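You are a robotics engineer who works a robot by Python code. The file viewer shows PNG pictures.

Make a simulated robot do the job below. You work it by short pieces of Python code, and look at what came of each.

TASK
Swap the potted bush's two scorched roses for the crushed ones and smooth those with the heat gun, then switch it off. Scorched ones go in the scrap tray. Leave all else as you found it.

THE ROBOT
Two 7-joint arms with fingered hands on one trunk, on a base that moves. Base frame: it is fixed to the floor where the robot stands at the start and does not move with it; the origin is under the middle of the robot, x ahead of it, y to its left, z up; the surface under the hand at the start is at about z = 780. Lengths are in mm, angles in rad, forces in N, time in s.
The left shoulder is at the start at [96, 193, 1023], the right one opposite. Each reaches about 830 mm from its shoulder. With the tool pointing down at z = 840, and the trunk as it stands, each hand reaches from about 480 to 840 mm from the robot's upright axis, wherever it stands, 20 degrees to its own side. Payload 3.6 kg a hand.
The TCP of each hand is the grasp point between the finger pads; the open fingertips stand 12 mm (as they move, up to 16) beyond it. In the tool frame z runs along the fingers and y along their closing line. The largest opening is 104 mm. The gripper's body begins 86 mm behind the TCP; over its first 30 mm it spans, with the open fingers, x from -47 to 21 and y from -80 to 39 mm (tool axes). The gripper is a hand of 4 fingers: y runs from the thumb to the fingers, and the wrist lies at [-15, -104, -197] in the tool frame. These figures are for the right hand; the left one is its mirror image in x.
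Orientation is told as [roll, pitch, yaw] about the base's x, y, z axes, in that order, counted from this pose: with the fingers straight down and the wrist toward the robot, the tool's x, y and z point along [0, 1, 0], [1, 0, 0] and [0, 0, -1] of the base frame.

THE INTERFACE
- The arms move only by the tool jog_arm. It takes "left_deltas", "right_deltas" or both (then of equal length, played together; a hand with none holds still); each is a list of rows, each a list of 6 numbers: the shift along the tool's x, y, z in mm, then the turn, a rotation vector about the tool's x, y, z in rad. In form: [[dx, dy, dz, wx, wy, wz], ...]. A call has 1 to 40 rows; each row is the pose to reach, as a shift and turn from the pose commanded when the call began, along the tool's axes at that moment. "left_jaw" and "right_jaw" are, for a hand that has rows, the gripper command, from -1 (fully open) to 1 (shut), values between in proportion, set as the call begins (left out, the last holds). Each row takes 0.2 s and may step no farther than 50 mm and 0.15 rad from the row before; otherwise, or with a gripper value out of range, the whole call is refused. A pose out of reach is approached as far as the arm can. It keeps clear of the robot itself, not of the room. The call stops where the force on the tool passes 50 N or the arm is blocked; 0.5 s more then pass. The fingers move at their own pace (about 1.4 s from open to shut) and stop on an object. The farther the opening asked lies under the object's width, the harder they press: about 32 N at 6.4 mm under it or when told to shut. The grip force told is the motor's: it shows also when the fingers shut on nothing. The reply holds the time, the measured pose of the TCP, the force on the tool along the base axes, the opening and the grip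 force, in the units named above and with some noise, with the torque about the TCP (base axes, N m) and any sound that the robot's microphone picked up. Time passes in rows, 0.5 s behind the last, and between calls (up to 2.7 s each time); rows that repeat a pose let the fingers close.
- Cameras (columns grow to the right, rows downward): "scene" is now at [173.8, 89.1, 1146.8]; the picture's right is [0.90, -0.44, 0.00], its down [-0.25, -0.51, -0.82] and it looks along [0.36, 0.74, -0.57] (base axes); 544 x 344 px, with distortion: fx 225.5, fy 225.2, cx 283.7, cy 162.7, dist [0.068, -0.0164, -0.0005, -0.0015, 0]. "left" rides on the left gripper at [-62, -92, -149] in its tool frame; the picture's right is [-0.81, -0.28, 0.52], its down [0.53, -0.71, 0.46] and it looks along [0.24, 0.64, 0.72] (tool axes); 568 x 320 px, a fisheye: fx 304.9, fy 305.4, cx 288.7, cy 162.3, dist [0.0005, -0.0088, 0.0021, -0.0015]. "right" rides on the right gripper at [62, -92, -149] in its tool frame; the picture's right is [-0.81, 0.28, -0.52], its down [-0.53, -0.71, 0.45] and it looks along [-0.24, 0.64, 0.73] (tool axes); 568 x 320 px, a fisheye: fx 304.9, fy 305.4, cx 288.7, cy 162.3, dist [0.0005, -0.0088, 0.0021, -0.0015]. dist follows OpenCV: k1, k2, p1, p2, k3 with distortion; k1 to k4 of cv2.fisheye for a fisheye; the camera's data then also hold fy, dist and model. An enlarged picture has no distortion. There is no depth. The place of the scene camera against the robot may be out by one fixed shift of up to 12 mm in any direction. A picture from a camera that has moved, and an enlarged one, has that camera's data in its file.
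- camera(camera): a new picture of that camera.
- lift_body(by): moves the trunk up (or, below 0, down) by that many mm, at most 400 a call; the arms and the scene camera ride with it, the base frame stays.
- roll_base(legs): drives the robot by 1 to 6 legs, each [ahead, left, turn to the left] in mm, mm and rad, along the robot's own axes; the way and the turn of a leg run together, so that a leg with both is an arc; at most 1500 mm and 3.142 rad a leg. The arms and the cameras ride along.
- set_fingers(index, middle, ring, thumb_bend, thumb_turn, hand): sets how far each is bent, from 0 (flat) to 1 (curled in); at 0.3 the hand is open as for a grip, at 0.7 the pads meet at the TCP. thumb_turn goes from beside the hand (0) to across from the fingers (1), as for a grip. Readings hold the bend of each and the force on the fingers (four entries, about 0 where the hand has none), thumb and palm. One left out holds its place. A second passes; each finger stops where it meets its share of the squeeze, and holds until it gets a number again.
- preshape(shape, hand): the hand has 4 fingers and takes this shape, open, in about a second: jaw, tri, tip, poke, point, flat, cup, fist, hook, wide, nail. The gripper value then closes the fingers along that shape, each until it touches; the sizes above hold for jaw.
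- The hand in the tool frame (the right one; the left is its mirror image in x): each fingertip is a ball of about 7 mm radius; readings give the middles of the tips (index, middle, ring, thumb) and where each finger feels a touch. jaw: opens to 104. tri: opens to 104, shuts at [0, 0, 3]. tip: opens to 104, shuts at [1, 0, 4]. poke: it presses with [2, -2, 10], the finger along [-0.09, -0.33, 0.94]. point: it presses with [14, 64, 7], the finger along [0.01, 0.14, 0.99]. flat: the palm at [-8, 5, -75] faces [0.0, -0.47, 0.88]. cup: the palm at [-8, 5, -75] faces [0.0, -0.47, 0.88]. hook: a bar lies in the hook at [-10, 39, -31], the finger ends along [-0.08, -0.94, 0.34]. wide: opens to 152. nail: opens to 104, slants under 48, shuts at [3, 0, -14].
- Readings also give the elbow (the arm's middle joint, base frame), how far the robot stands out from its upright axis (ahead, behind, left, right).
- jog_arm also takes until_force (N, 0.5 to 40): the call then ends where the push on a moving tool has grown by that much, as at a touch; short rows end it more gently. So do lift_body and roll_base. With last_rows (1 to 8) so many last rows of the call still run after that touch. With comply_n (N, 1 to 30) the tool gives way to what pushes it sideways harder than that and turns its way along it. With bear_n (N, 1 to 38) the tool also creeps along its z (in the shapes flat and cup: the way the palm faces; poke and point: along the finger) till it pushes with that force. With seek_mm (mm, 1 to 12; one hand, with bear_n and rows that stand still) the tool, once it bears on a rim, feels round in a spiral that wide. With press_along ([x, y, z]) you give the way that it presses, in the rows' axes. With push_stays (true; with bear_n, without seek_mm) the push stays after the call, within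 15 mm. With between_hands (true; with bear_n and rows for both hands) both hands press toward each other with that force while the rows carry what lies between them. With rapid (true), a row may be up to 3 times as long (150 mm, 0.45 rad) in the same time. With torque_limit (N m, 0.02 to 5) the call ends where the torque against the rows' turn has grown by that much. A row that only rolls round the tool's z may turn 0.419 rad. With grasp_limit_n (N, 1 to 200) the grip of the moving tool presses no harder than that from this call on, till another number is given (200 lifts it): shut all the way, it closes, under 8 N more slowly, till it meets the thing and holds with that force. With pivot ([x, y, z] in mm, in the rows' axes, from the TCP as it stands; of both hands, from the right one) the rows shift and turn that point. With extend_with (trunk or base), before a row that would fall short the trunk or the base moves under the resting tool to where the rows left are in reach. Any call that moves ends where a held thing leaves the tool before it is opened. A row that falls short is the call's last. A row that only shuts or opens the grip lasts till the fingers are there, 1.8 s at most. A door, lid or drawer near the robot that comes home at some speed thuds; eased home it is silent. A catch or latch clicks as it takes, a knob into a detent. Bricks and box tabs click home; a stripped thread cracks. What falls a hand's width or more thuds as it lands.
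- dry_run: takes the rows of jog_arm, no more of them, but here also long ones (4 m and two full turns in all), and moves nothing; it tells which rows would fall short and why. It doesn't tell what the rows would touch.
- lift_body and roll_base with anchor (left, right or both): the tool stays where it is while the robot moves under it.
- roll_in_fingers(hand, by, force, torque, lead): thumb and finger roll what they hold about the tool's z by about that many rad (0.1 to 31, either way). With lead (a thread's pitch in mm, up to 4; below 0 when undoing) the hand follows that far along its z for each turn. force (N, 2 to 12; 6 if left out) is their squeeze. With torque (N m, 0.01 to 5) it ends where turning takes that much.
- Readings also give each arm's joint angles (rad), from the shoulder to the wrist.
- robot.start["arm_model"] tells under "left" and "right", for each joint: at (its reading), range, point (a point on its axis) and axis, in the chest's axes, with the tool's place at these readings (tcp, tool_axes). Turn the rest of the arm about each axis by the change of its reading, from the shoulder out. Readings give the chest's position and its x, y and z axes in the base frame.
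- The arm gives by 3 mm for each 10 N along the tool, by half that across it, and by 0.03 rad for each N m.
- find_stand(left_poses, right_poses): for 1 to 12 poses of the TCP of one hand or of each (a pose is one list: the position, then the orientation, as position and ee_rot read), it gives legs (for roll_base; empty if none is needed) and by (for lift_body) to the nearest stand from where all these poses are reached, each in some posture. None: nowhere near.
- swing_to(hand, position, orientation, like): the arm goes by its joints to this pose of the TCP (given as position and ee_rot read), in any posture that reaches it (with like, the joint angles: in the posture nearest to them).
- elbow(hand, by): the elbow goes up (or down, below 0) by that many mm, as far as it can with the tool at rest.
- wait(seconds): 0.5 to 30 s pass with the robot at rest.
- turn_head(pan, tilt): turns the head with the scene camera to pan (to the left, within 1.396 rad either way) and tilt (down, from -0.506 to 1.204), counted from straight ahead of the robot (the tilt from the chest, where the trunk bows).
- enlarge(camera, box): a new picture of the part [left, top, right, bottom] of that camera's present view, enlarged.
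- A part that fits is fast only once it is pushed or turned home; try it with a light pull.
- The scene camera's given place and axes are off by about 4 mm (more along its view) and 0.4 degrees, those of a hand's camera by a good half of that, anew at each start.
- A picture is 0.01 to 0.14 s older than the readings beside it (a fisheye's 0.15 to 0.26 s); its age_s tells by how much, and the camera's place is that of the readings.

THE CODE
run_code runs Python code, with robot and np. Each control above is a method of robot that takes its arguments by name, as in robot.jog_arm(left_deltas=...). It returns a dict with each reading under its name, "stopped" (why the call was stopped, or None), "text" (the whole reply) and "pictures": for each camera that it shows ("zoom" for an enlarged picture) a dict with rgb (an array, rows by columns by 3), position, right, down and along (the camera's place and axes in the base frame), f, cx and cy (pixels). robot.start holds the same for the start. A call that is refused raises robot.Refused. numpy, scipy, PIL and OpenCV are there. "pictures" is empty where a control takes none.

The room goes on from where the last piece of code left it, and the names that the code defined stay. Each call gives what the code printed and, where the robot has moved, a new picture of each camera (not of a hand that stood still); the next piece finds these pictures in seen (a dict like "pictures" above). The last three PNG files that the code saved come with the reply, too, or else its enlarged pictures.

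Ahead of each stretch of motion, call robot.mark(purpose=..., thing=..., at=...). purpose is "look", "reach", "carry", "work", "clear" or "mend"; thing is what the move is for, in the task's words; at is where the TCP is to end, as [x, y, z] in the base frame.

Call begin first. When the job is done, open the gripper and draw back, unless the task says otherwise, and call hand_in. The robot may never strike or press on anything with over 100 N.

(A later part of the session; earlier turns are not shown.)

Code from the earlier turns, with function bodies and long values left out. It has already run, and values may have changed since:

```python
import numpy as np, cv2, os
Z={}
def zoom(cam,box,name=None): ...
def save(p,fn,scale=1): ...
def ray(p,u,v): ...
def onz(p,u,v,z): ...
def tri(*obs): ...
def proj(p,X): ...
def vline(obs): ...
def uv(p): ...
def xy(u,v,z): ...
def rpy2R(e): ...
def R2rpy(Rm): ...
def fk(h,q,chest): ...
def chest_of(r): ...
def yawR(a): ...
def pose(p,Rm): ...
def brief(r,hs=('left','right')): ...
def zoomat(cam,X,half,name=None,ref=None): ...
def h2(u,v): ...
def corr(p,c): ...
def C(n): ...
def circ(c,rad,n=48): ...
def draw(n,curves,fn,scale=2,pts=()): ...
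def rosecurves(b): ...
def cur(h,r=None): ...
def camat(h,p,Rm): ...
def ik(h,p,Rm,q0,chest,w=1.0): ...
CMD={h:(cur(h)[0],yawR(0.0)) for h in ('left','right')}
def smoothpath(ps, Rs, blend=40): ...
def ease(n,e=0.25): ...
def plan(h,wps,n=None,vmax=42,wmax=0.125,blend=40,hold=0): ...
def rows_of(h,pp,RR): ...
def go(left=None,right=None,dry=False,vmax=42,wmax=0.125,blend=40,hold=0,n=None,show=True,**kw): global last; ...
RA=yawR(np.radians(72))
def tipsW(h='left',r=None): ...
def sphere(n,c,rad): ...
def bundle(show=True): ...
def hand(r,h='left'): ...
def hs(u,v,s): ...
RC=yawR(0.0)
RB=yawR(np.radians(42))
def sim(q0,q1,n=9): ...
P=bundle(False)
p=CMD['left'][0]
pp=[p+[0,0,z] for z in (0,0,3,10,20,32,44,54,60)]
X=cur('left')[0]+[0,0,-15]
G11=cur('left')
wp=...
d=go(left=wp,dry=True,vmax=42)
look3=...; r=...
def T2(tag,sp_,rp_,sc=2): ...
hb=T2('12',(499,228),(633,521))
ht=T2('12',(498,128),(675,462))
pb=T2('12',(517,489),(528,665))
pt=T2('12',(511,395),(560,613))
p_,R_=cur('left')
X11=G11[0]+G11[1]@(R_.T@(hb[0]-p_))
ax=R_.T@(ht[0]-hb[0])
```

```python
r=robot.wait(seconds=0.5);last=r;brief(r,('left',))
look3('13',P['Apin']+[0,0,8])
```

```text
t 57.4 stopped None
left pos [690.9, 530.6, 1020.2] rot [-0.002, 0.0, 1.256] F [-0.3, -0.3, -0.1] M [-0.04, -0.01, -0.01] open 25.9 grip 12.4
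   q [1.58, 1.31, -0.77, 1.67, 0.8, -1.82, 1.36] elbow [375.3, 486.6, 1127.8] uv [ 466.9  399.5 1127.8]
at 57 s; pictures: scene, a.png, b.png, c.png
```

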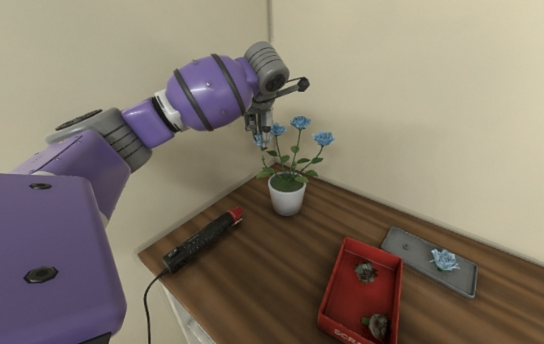

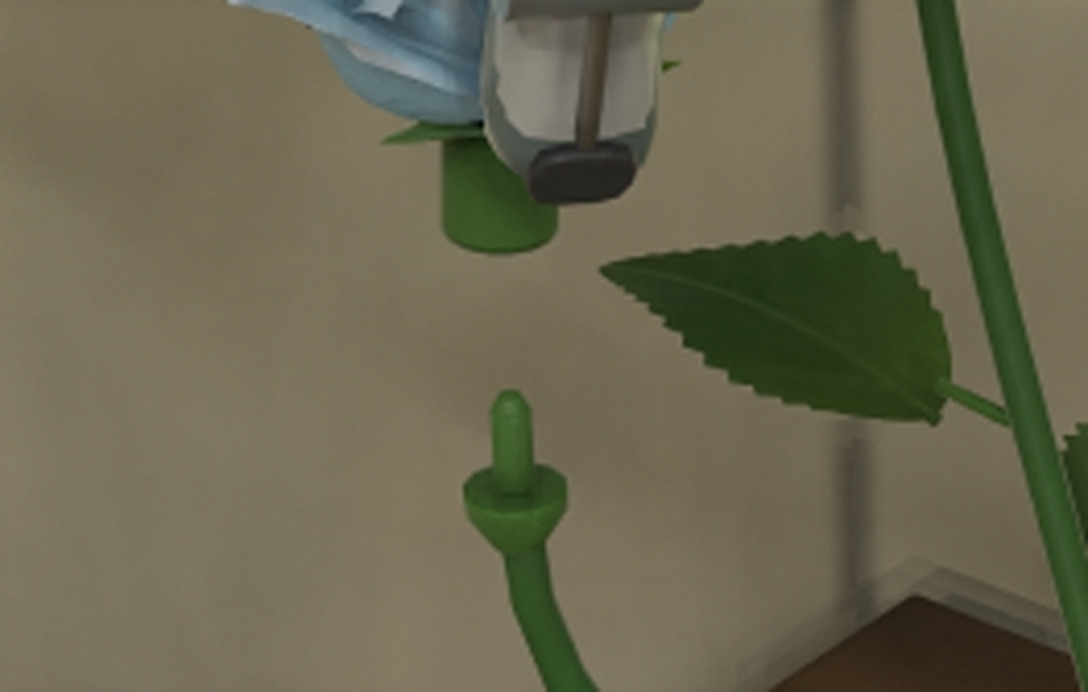

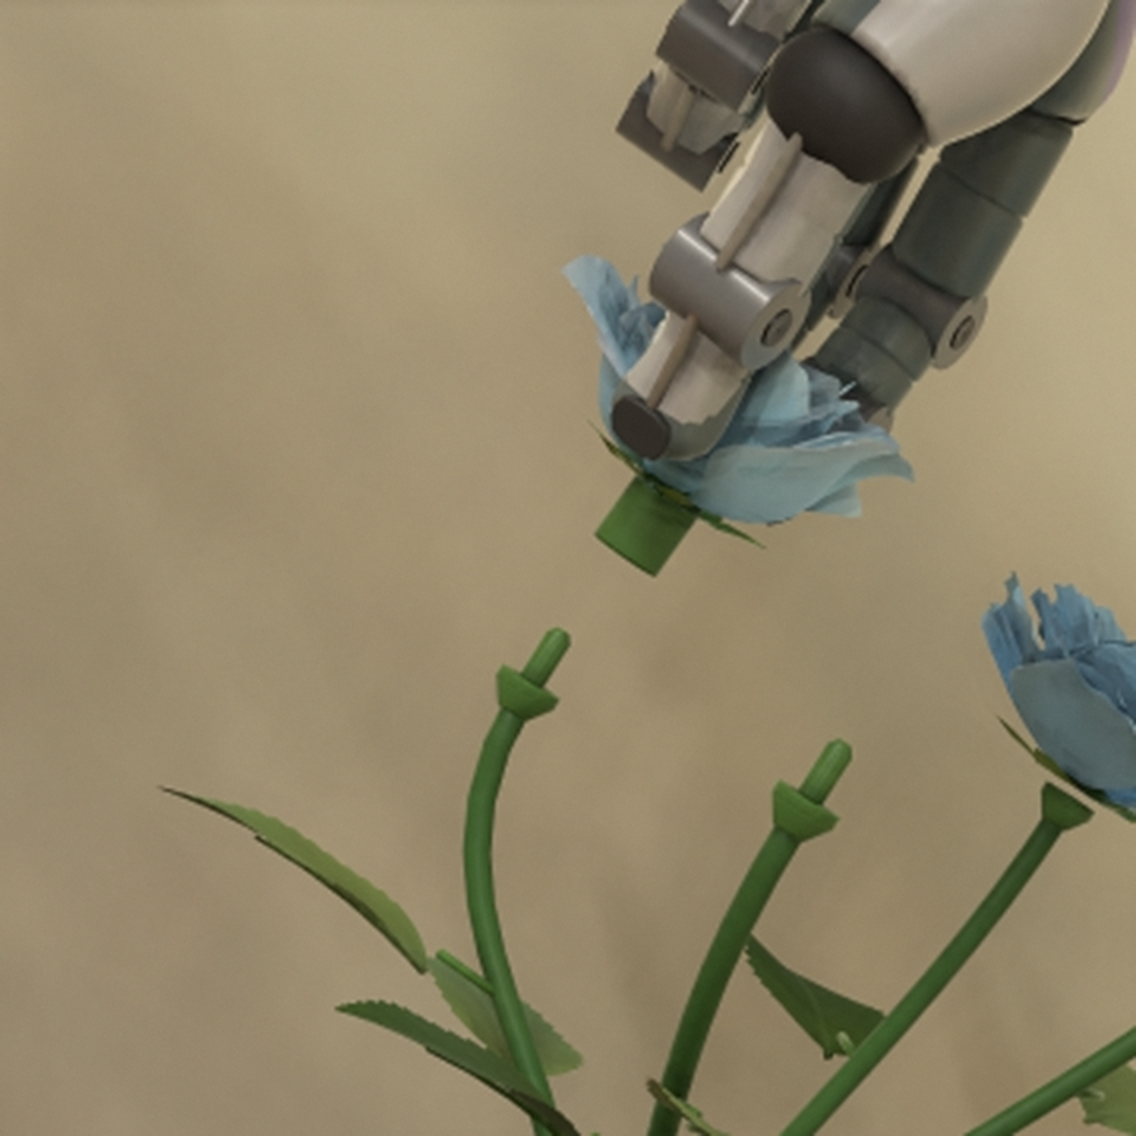

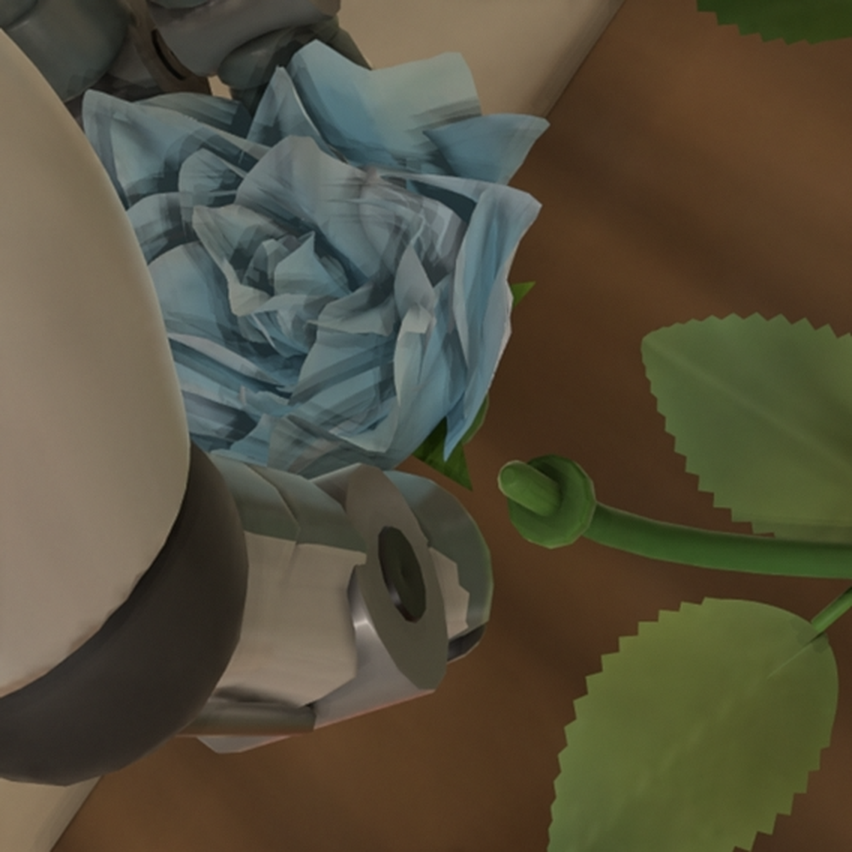

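```python
hb=T2('13',(500,227),(625,555.5));pb=T2('13',(516,489),(529,682.5));pt=T2('13',(510,395),(561,630))
print('hip bottom',hb,'pin base',pb,'pin tip',pt)
off=hb[0]-pb[0];print('offset',off)
p_,R_=cur('left');print('hip in tool',R_.T@(hb[0]-p_))
draw('l13',[circ(hb[0],5.5),circ(pb[0],5)],'b.png',1.5)
```

```text
hip bottom (array([693.4, 533.9, 988.6]), [0.0, 0.0]) pin base (array([691.2, 530.8, 962.6]), [0.1, 0.1]) pin tip (array([691.1, 530.8, 972.8]), [0.1, 0.1])
offset [ 2.2  3.1 26. ]
hip in tool [-1.3  3.9 31.6]
at 57 s; pictures: b.png
```

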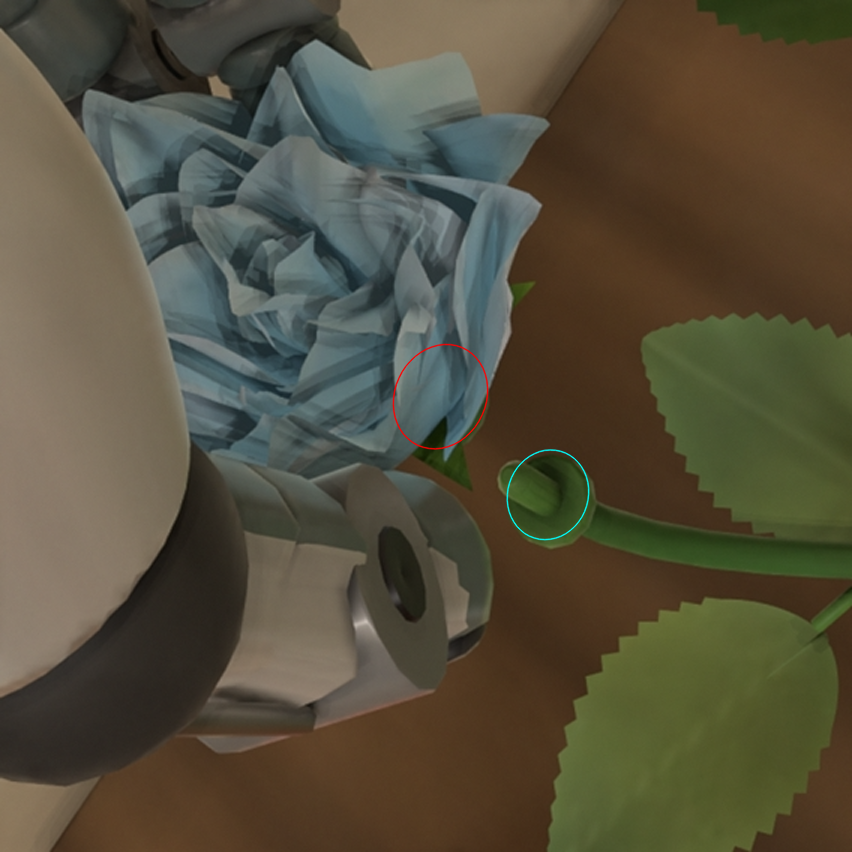

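```python
p=CMD['left'][0]
r=go(left=[(p+[-2.2,-3.1,-13.5],None)],n=3,hold=2)
look3('14',P['Apin']+[0,0,3])
```

```text
t 58.5 stopped None
left pos [689.3, 527.8, 1005.2] rot [-0.002, -0.002, 1.256] F [0.6, 0.4, -0.6] M [-0.02, 0.03, 0.01] open 25.9 grip 11.7
   q [1.53, 1.32, -0.78, 1.7, 0.81, -1.79, 1.4] elbow [370.1, 489.3, 1129.8] uv [ 462.4  403.3 1129.8]
  >> left joints allow a turn about the tool's z of: [2.618, -0.349]
at 59 s; pictures: scene, left, a.png, b.png, c.png
```

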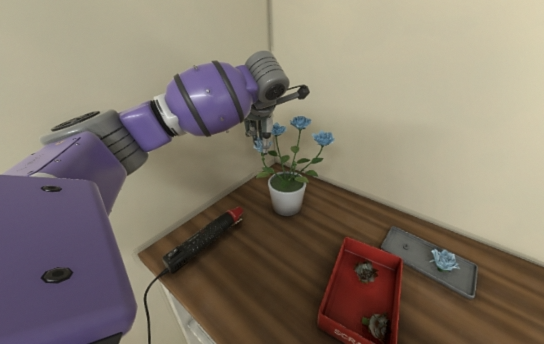

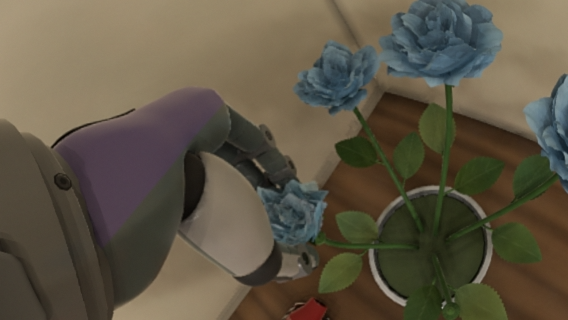

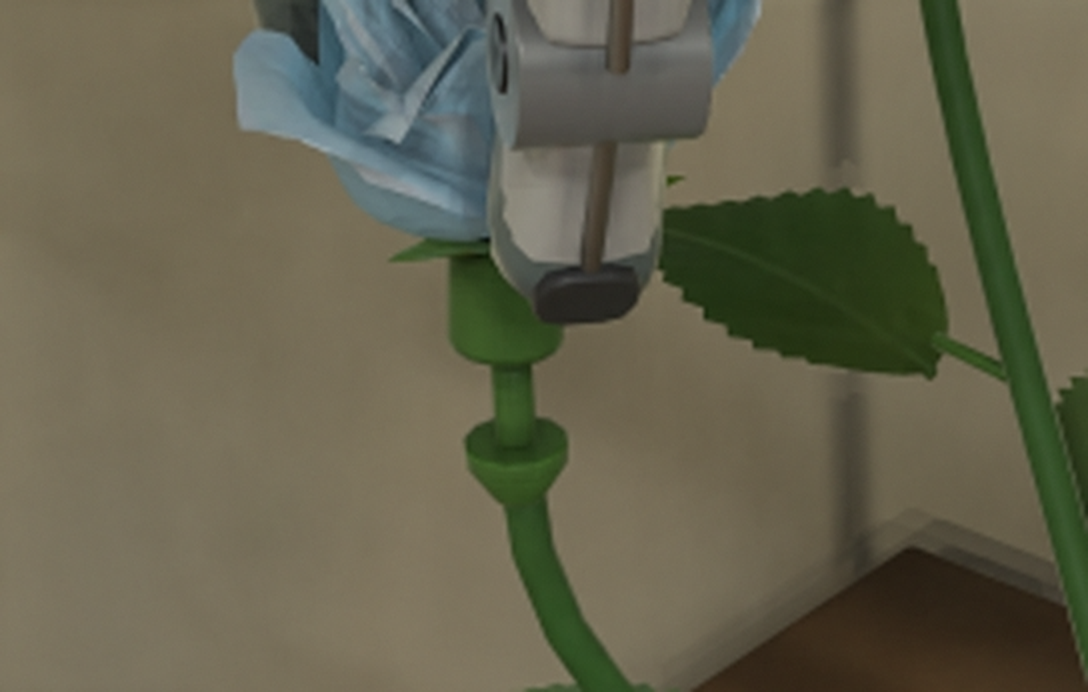

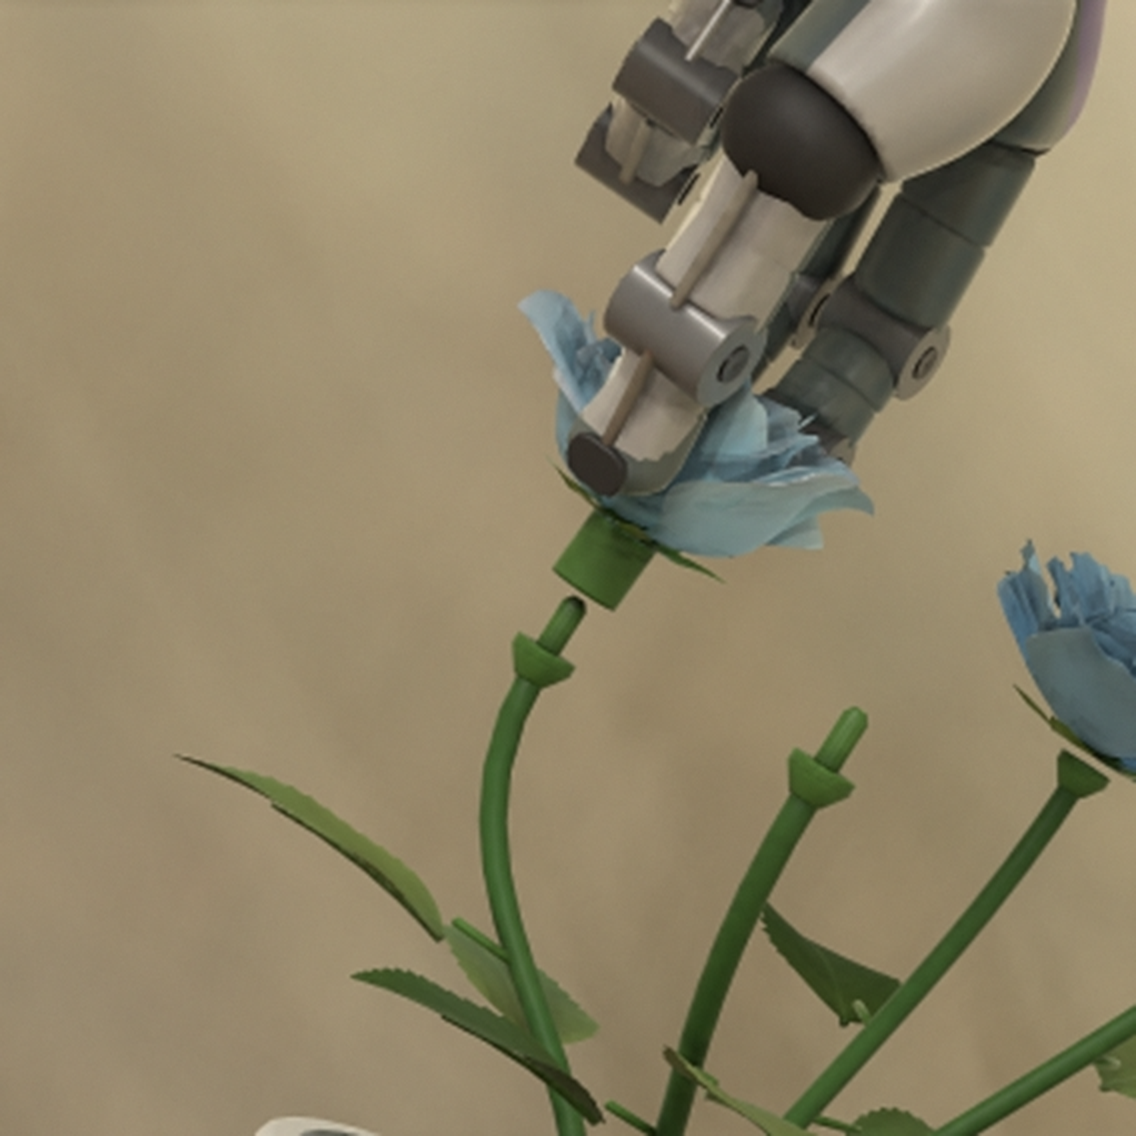

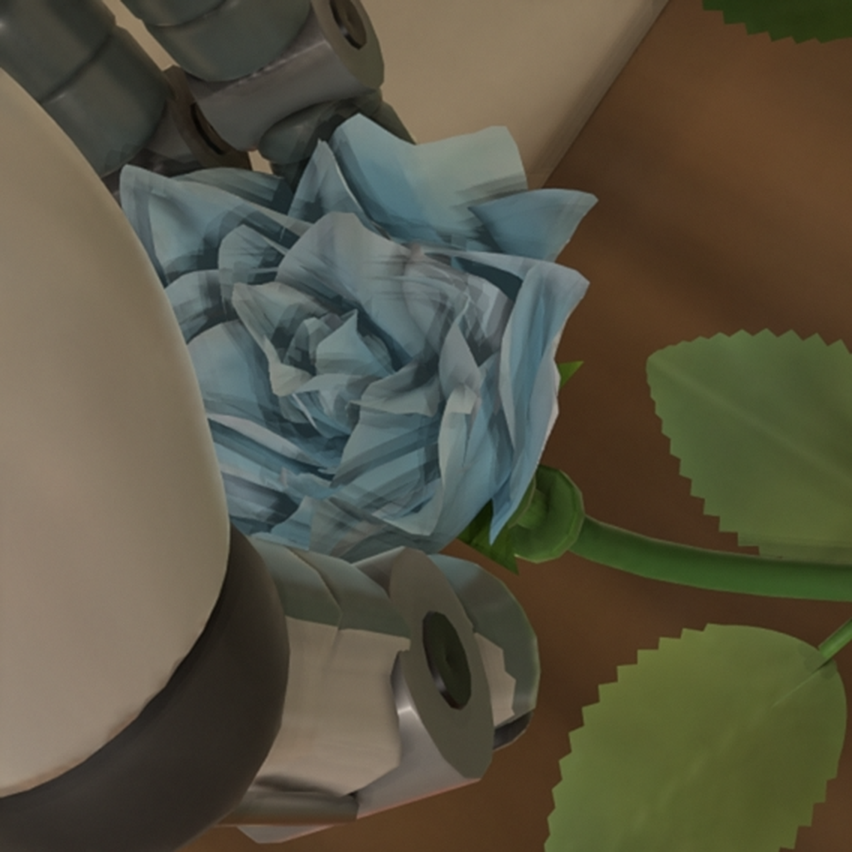

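```python
hb=T2('14',(506,338),(583.5,589));pb=T2('14',(517,442),(545,650));off=hb[0]-pb[0];print(off,hb[1],pb[1])
robot.mark(purpose='work',thing='first crushed rose',at=[689,528,993])
p=CMD['left'][0]+[-off[0]*0.7,-off[1]*0.7,0];R_=CMD['left'][1]
pp=[p-[0,0,z] for z in (1.5,3,4.5,6,7.5,9,10,11,12,13,13,13)]
r=robot.jog_arm(left_deltas=rows_of('left',pp,[R_]*len(pp)),until_force=7);last=r;brief(r,('left',));hand(r)
CMD['left']=(pp[-1] if r['stopped'] is None else cur('left')[0],R_)
look3('15',P['Apin']+[0,0,0])
```

```text
[-0.2  0.1 11.7] [0.3, 0.3] [0.0, 0.0]
t 61.1 stopped None
left pos [689.5, 530.1, 993.1] rot [-0.002, 0.0, 1.256] F [-0.2, 1.5, 1.6] M [-0.06, -0.01, 0.02] open 26.4 grip 12.0
   q [1.5, 1.33, -0.78, 1.7, 0.81, -1.76, 1.42] elbow [365.5, 490.7, 1126.7] uv [ 458.1  405.6 1126.7]
  >> left joints allow a turn about the tool's z of: [2.618, -1.571]
  >> heard: snap
   mean force [-0.34, 1.4, 2.29]
   finger forces [6.3, 6.9, 0.0, 0.1, 10.4, 0.0]
   fingertips [[-8.0, 21.1, 3.4], [8.6, 15.5, 4.9], [24.5, -3.7, -65.9], [-0.3, -24.2, 2.3]]
   touch [[-7.9, 15.5, 2.6], [7.5, 12.3, 4.7], None, [-0.6, -19.5, 1.7]]
at 61 s; pictures: scene, left, a.png, b.png, c.png
```

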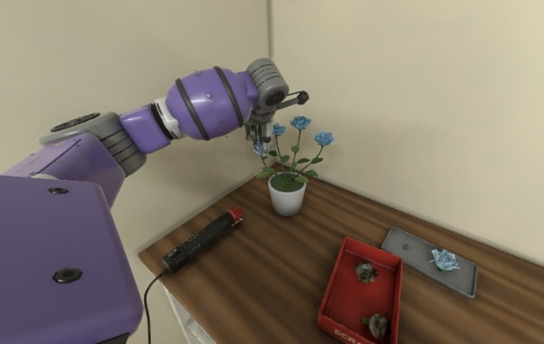

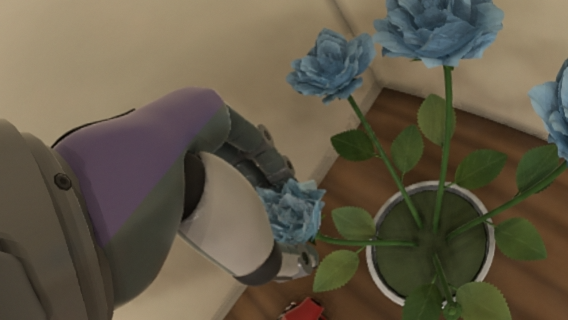

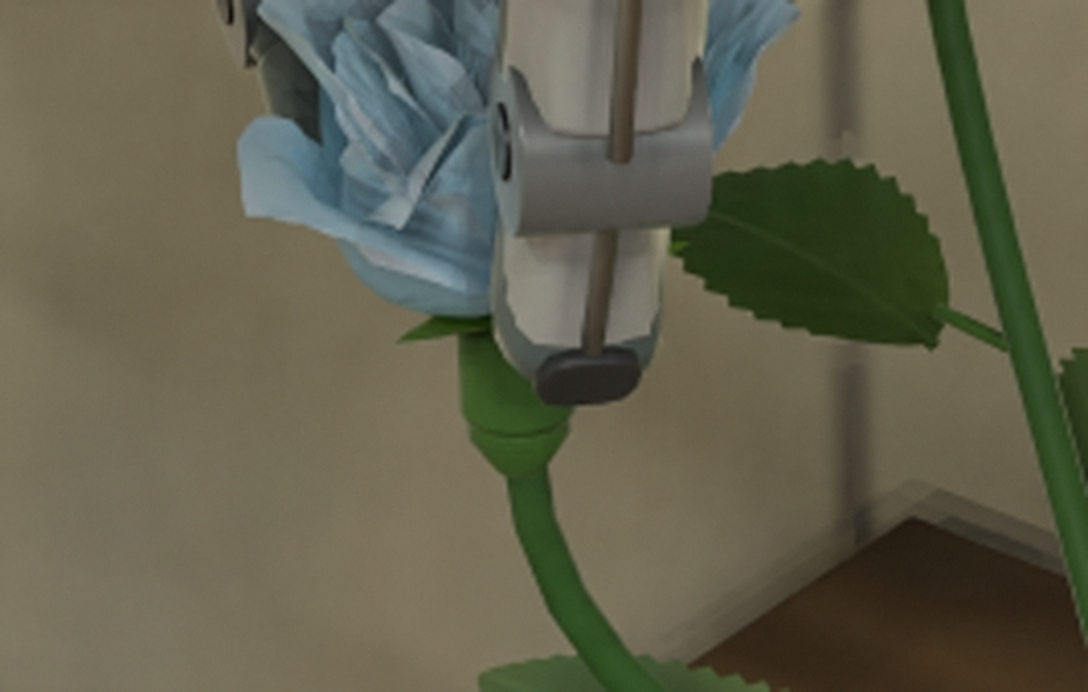

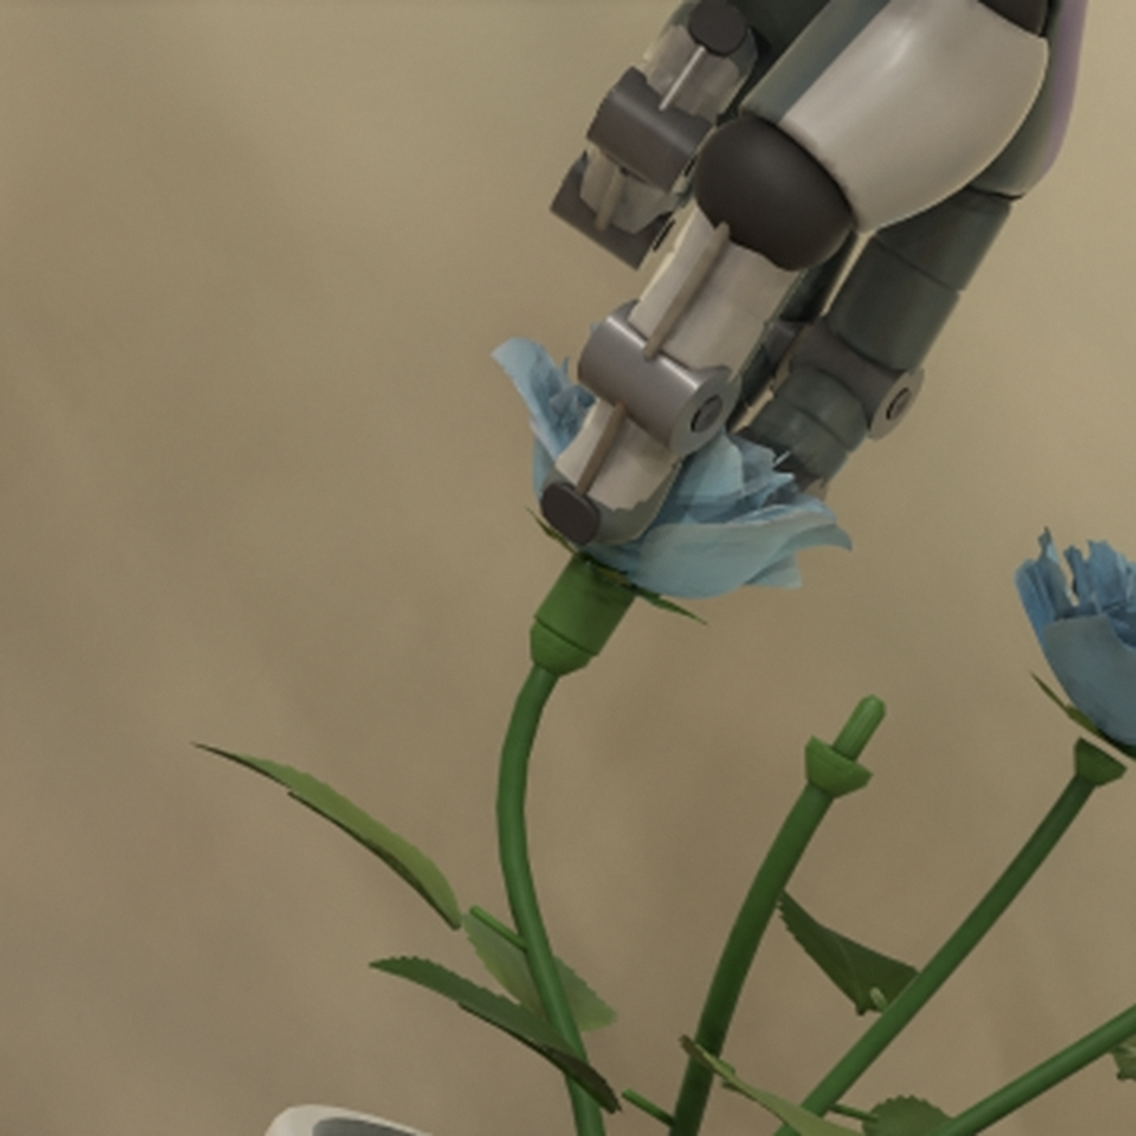

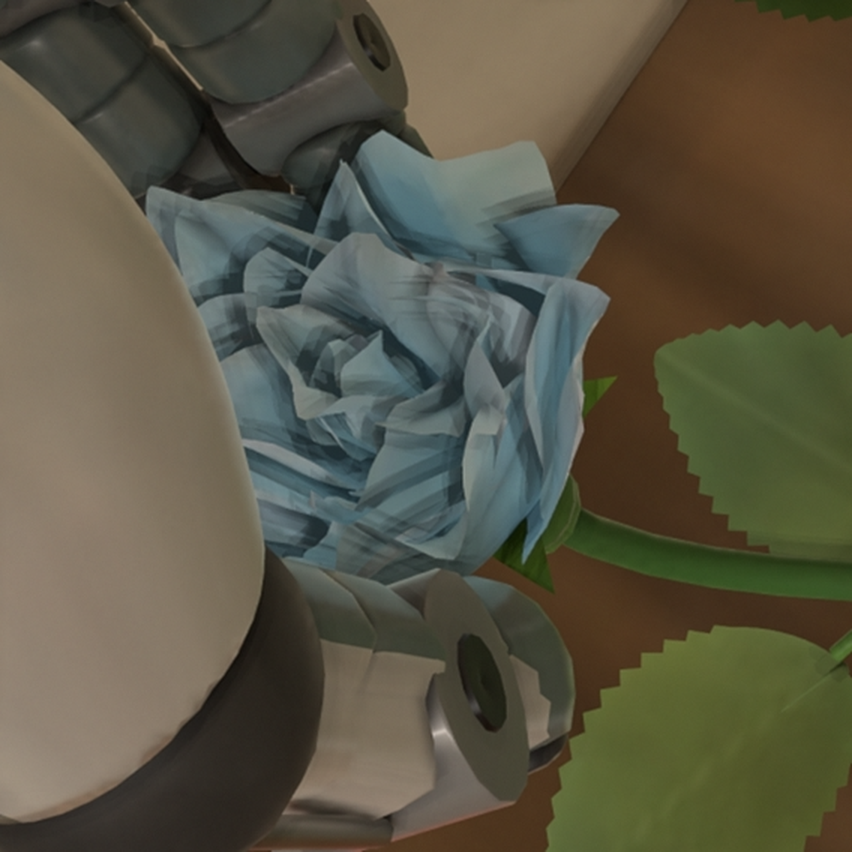

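```python
robot.mark(purpose='clear',thing='first crushed rose',at=[689,528,1050])
r=go(left=[(CMD['left'][0],None)],n=1,left_jaw=-0.35)
g2=P['hip2']+[-0.8,0.5,31.0]
p=CMD['left'][0]
wp=[(p+[0,0,55],RA),([660,420,1060],yawR(np.radians(52))),([770,200,960],yawR(np.radians(18))),([g2[0],g2[1],890],RC),(g2+[0,0,32],RC)]
d=go(left=wp,dry=True,vmax=44,blend=30)
if 'every row is in reach' in d['text'] and r['left_opening']>60:
    robot.mark(purpose='reach',thing='second crushed rose',at=g2.round(1).tolist())
    r=go(left=wp,vmax=44,blend=30,hold=1)
    zoomat('left',P['hip2']+[0,0,30],80,'l16');zoomat('right',P['hip2']+[0,0,35],40,'r16');zoomat('scene',[691,531,990],40,'s16')
    T=tipsW()
    for n,fn in (('r16','b.png'),('l16','c.png')):
        draw(n,rosecurves(P['hip2'])+[sphere(n,T[i],7) for i in (0,1,3)],fn,scale=1.5)
    save(Z['s16'],'a.png',1.5)
```

```text
t 62.7 stopped None
left pos [689.4, 528.4, 991.4] rot [-0.002, 0.0, 1.256] F [0.1, -0.5, -0.6] M [-0.01, -0.01, -0.01] open 70.9 grip 0.0
   q [1.5, 1.33, -0.78, 1.7, 0.81, -1.76, 1.42] elbow [365.5, 490.7, 1126.7] uv [ 458.1  405.6 1126.7]
  >> left joints allow a turn about the tool's z of: [2.618, -1.571]
20 rows; every row is in reach
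left fingertips at the last pose, as now bent (base frame): [[908.0, 76.0, 843.0], [908.0, 94.0, 843.0], [859.0, 110.0, 903.0], [822.0, 85.0, 844.0]]
t 67.3 stopped None
left pos [867.6, 86.1, 846.6] rot [-0.005, -0.001, -0.003] F [0.5, 0.5, -0.1] M [0.01, -0.01, 0.0] open 70.4 grip 0.0
   q [1.59, 0.4, -1.13, 1.33, 0.6, -1.22, 0.86] elbow [543.2, 291.6, 1029.8] uv [ 591.4  174.3 1029.8]
  >> left joints allow a turn about the tool's z of: [1.396, -1.222]
at 67 s; pictures: scene, left, b.png, c.png, a.png
```

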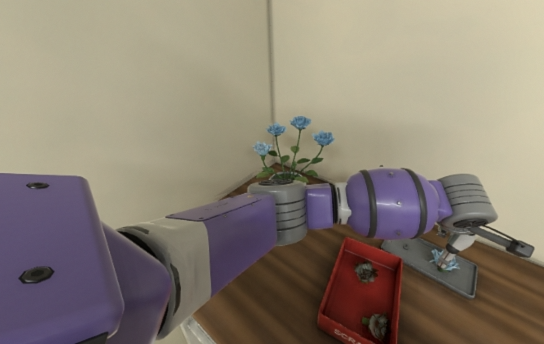

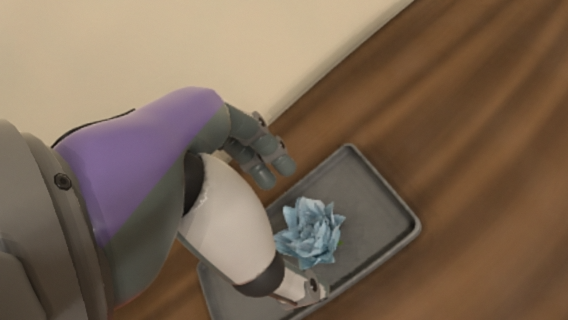

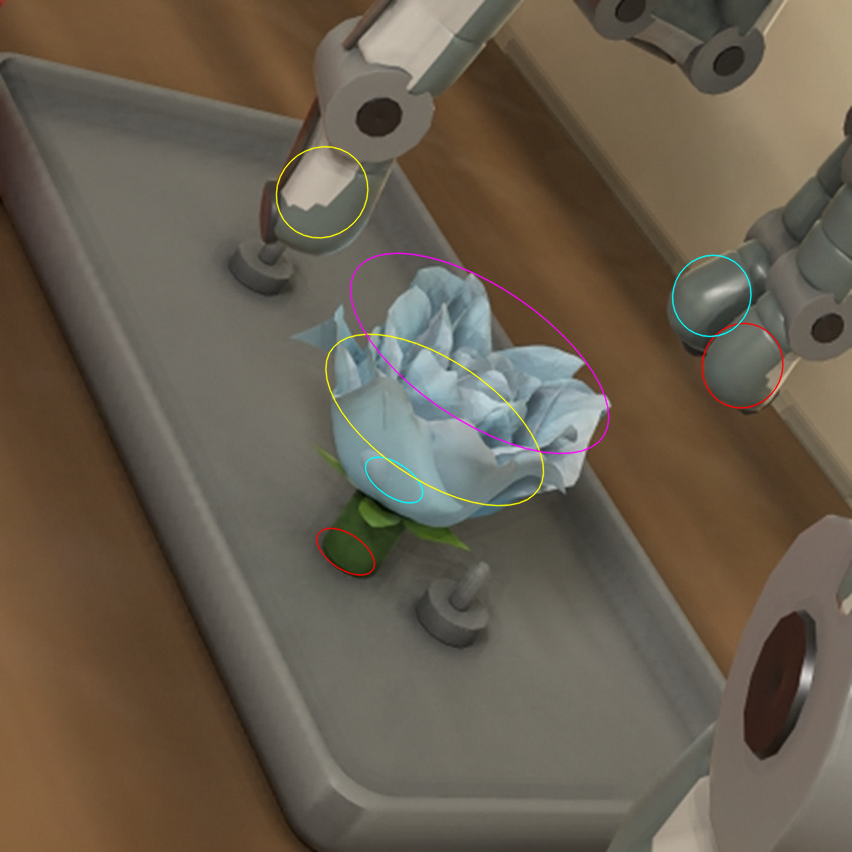

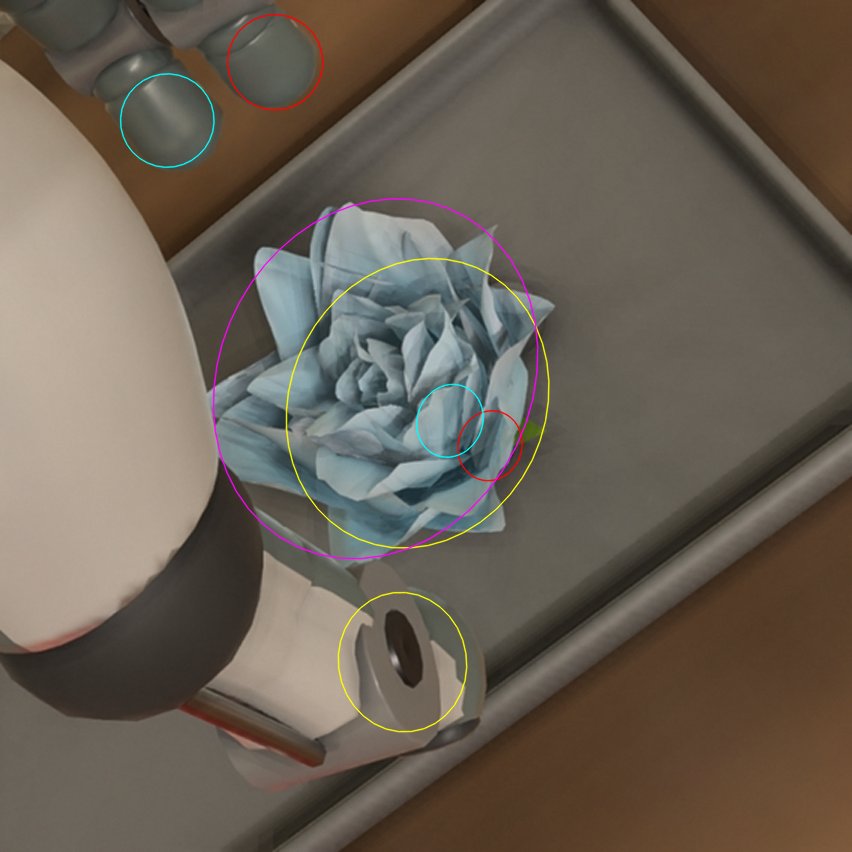

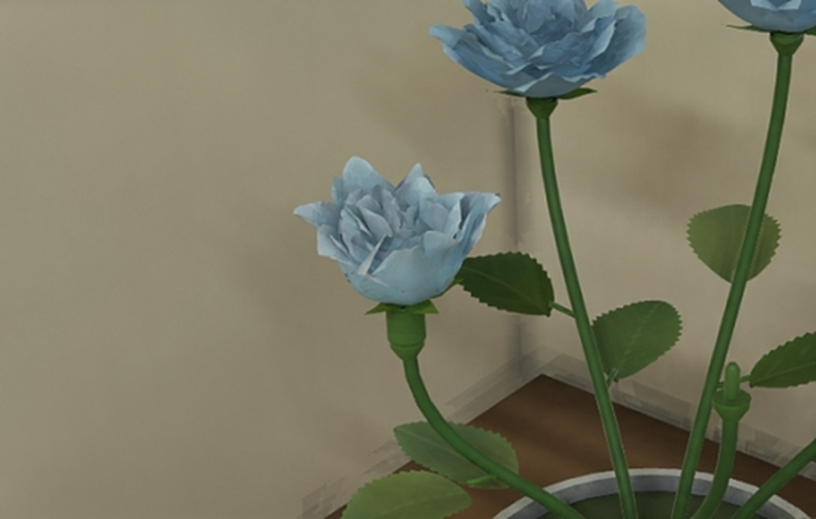

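```python
r=go(left=[(g2+[0,-0.5,-0.7],None)],vmax=12)
r=go(left=[(CMD['left'][0],None)],n=1,left_jaw=1.0,grasp_limit_n=12);hand(r)
robot.mark(purpose='carry',thing='second crushed rose',at=[718,430,1025])
p=CMD['left'][0];R_=CMD['left'][1]
pp=[p+[0,0,z] for z in (0,0,3,10,20,32,44,54,60,60)]
r=robot.jog_arm(left_deltas=rows_of('left',pp,[R_]*len(pp)),left_jaw=1.0,grasp_limit_n=12);last=r;CMD['left']=(pp[-1],R_);brief(r,('left',));hand(r)
X=cur('left')[0]+[0,0,-15];G17=cur('left')
zoomat('left',X,80,'l17');zoomat('right',X,35,'r17');zoomat('scene',X,40,'s17')
hx=P['hip2']+[0,0,60]
for n,fn in (('s17','a.png'),('r17','b.png'),('l17','c.png')):
    draw(n,[circ(hx,5.5),np.array([hx,hx+[0,0,35]])],fn,scale=1.5)
```

```text
t 68.4 stopped None
left pos [865.0, 84.1, 814.1] rot [-0.005, -0.001, -0.003] F [0.4, -0.1, -0.7] M [0.02, -0.05, -0.01] open 70.4 grip 0.0
   q [1.54, 0.38, -1.14, 1.28, 0.56, -1.16, 0.87] elbow [538.1, 281.1, 1014.3] uv [ 584.2  165.1 1014.3]
  >> left joints allow a turn about the tool's z of: [1.222, -1.222]
t 70.5 stopped None
left pos [865.2, 84.6, 814.2] rot [-0.005, -0.001, -0.003] F [0.7, -0.1, -0.1] M [-0.04, 0.02, 0.0] open 29.9 grip 8.9
   q [1.54, 0.38, -1.14, 1.28, 0.56, -1.16, 0.87] elbow [538.1, 281.1, 1014.3] uv [ 584.2  165.1 1014.3]
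  >> left joints allow a turn about the tool's z of: [1.222, -1.222]
   mean force [-0.13, 0.16, -0.19]
   finger forces [3.9, 3.4, 0.1, 0.0, 7.3, 0.0]
   fingertips [[-9.0, 20.1, 4.0], [8.4, 18.0, 2.4], [25.0, -6.9, -59.8], [-0.6, -24.9, 2.5]]
   touch [[-8.2, 15.9, 0.5], [6.8, 13.3, 3.0], None, [1.0, -21.1, 0.1]]
t 72.7 stopped None
left pos [865.8, 85.1, 874.1] rot [0.001, 0.003, -0.001] F [0.2, 0.4, 0.7] M [-0.02, 0.0, 0.0] open 28.3 grip 7.9
   q [1.63, 0.41, -1.12, 1.36, 0.64, -1.29, 0.85] elbow [548.1, 294.5, 1041.7] uv [ 596.8  176.2 1041.7]
  >> left joints allow a turn about the tool's z of: [1.396, -1.396]
   finger forces [3.6, 3.0, 0.1, 0.0, 6.7, 0.0]
   fingertips [[-8.5, 19.6, 4.6], [8.4, 18.6, 3.8], [25.0, -3.4, -66.2], [0.9, -24.9, 3.5]]
   touch [[-7.4, 16.0, 1.0], [6.7, 13.6, 2.6], None, [2.3, -20.2, 0.2]]
at 73 s; pictures: scene, left, a.png, b.png, c.png
```

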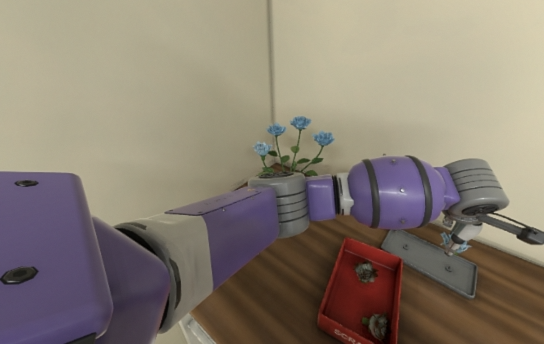

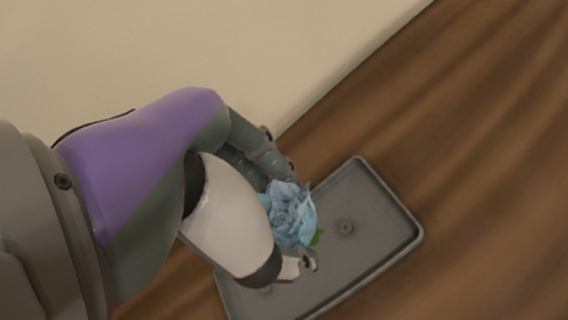

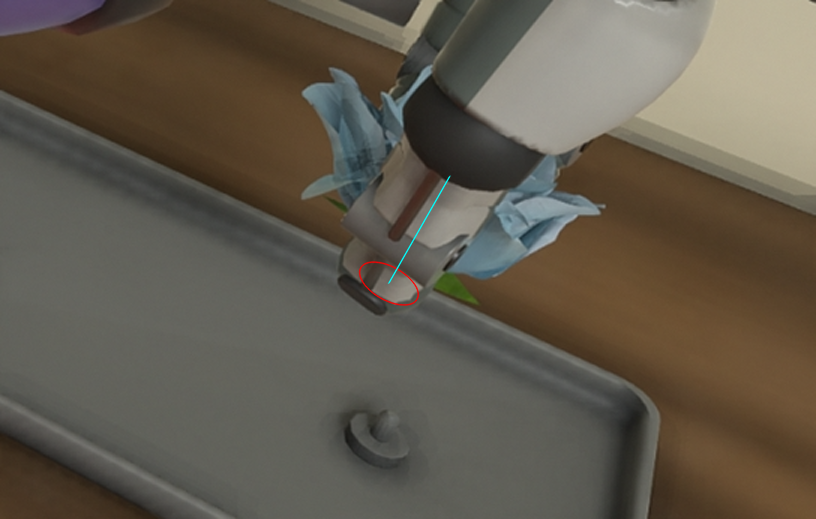

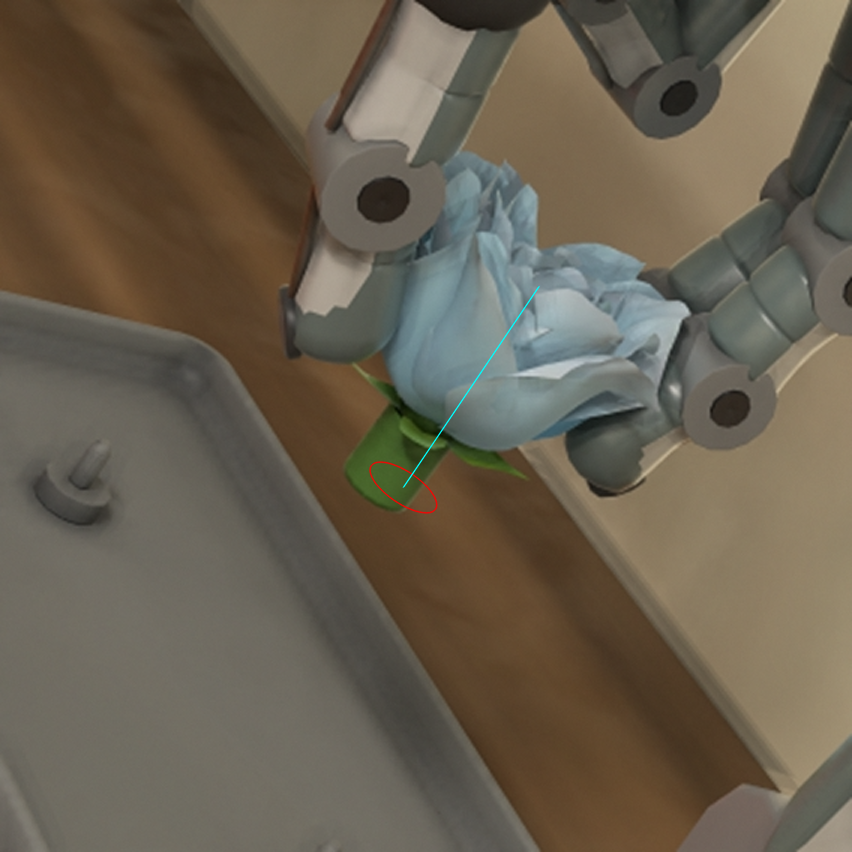

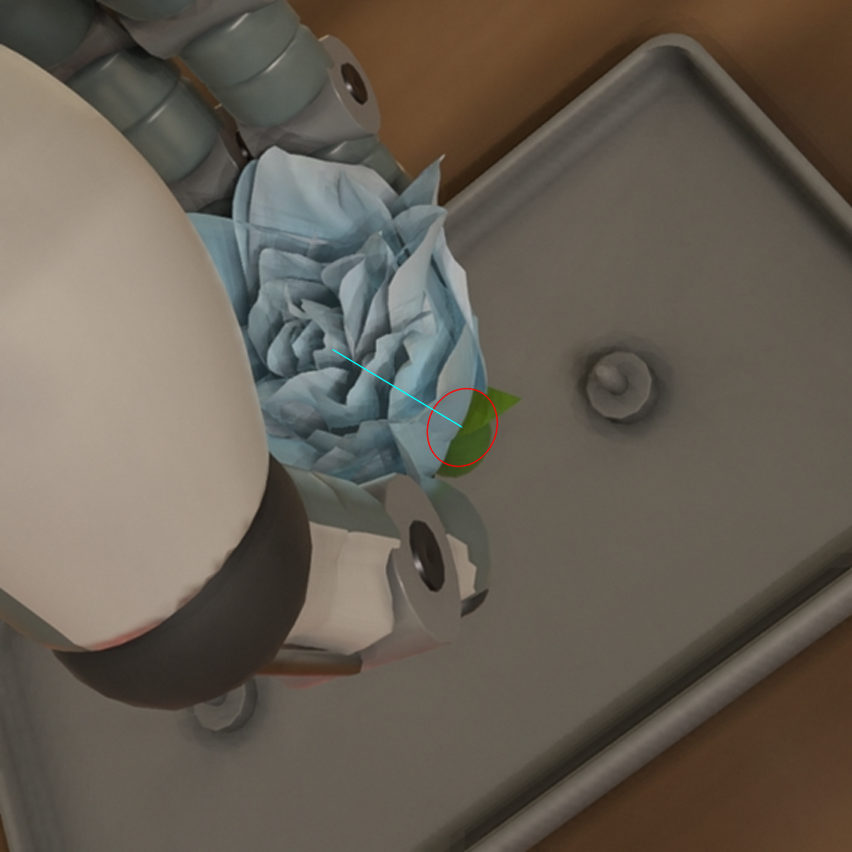

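```python
wp=[([780,180,955],yawR(np.radians(15))),([690,360,1055],yawR(np.radians(36))),([717,430,1060],RB),([719.5,431.5,1030],RB)]
d=go(left=wp,dry=True,vmax=42,blend=30)
if 'every row is in reach' in d['text']:
    r=go(left=wp,vmax=42,blend=30,hold=2);hand(r)
    look3('18',P['Bpin']+[0,0,8])
```

```text
14 rows; every row is in reach
left fingertips at the last pose, as now bent (base frame): [[740.0, 439.0, 1026.0], [727.0, 450.0, 1026.0], [700.0, 447.0, 1096.0], [700.0, 415.0, 1027.0]]
t 76.2 stopped None
left pos [719.5, 431.6, 1029.4] rot [-0.001, -0.002, 0.73] F [-0.4, -0.5, 0.6] M [0.0, -0.02, -0.01] open 28.4 grip 8.5
   q [1.57, 1.26, -0.74, 1.86, 0.91, -1.69, 1.1] elbow [385.2, 484.4, 1125.7] uv [ 476.1  395.4 1125.7]
  >> left joints allow a turn about the tool's z of: [2.269, -2.094]
   mean force [0.05, 0.17, -0.44]
   finger forces [3.8, 2.9, 0.0, 0.0, 6.9, 0.0]
   fingertips [[-9.0, 20.1, 3.8], [8.4, 18.6, 3.8], [25.0, -3.4, -66.2], [-0.5, -25.4, 2.8]]
   touch [[-8.1, 16.8, 0.2], [6.0, 12.5, 3.1], None, [0.4, -20.5, -0.6]]
at 76 s; pictures: scene, left, a.png, b.png, c.png
```

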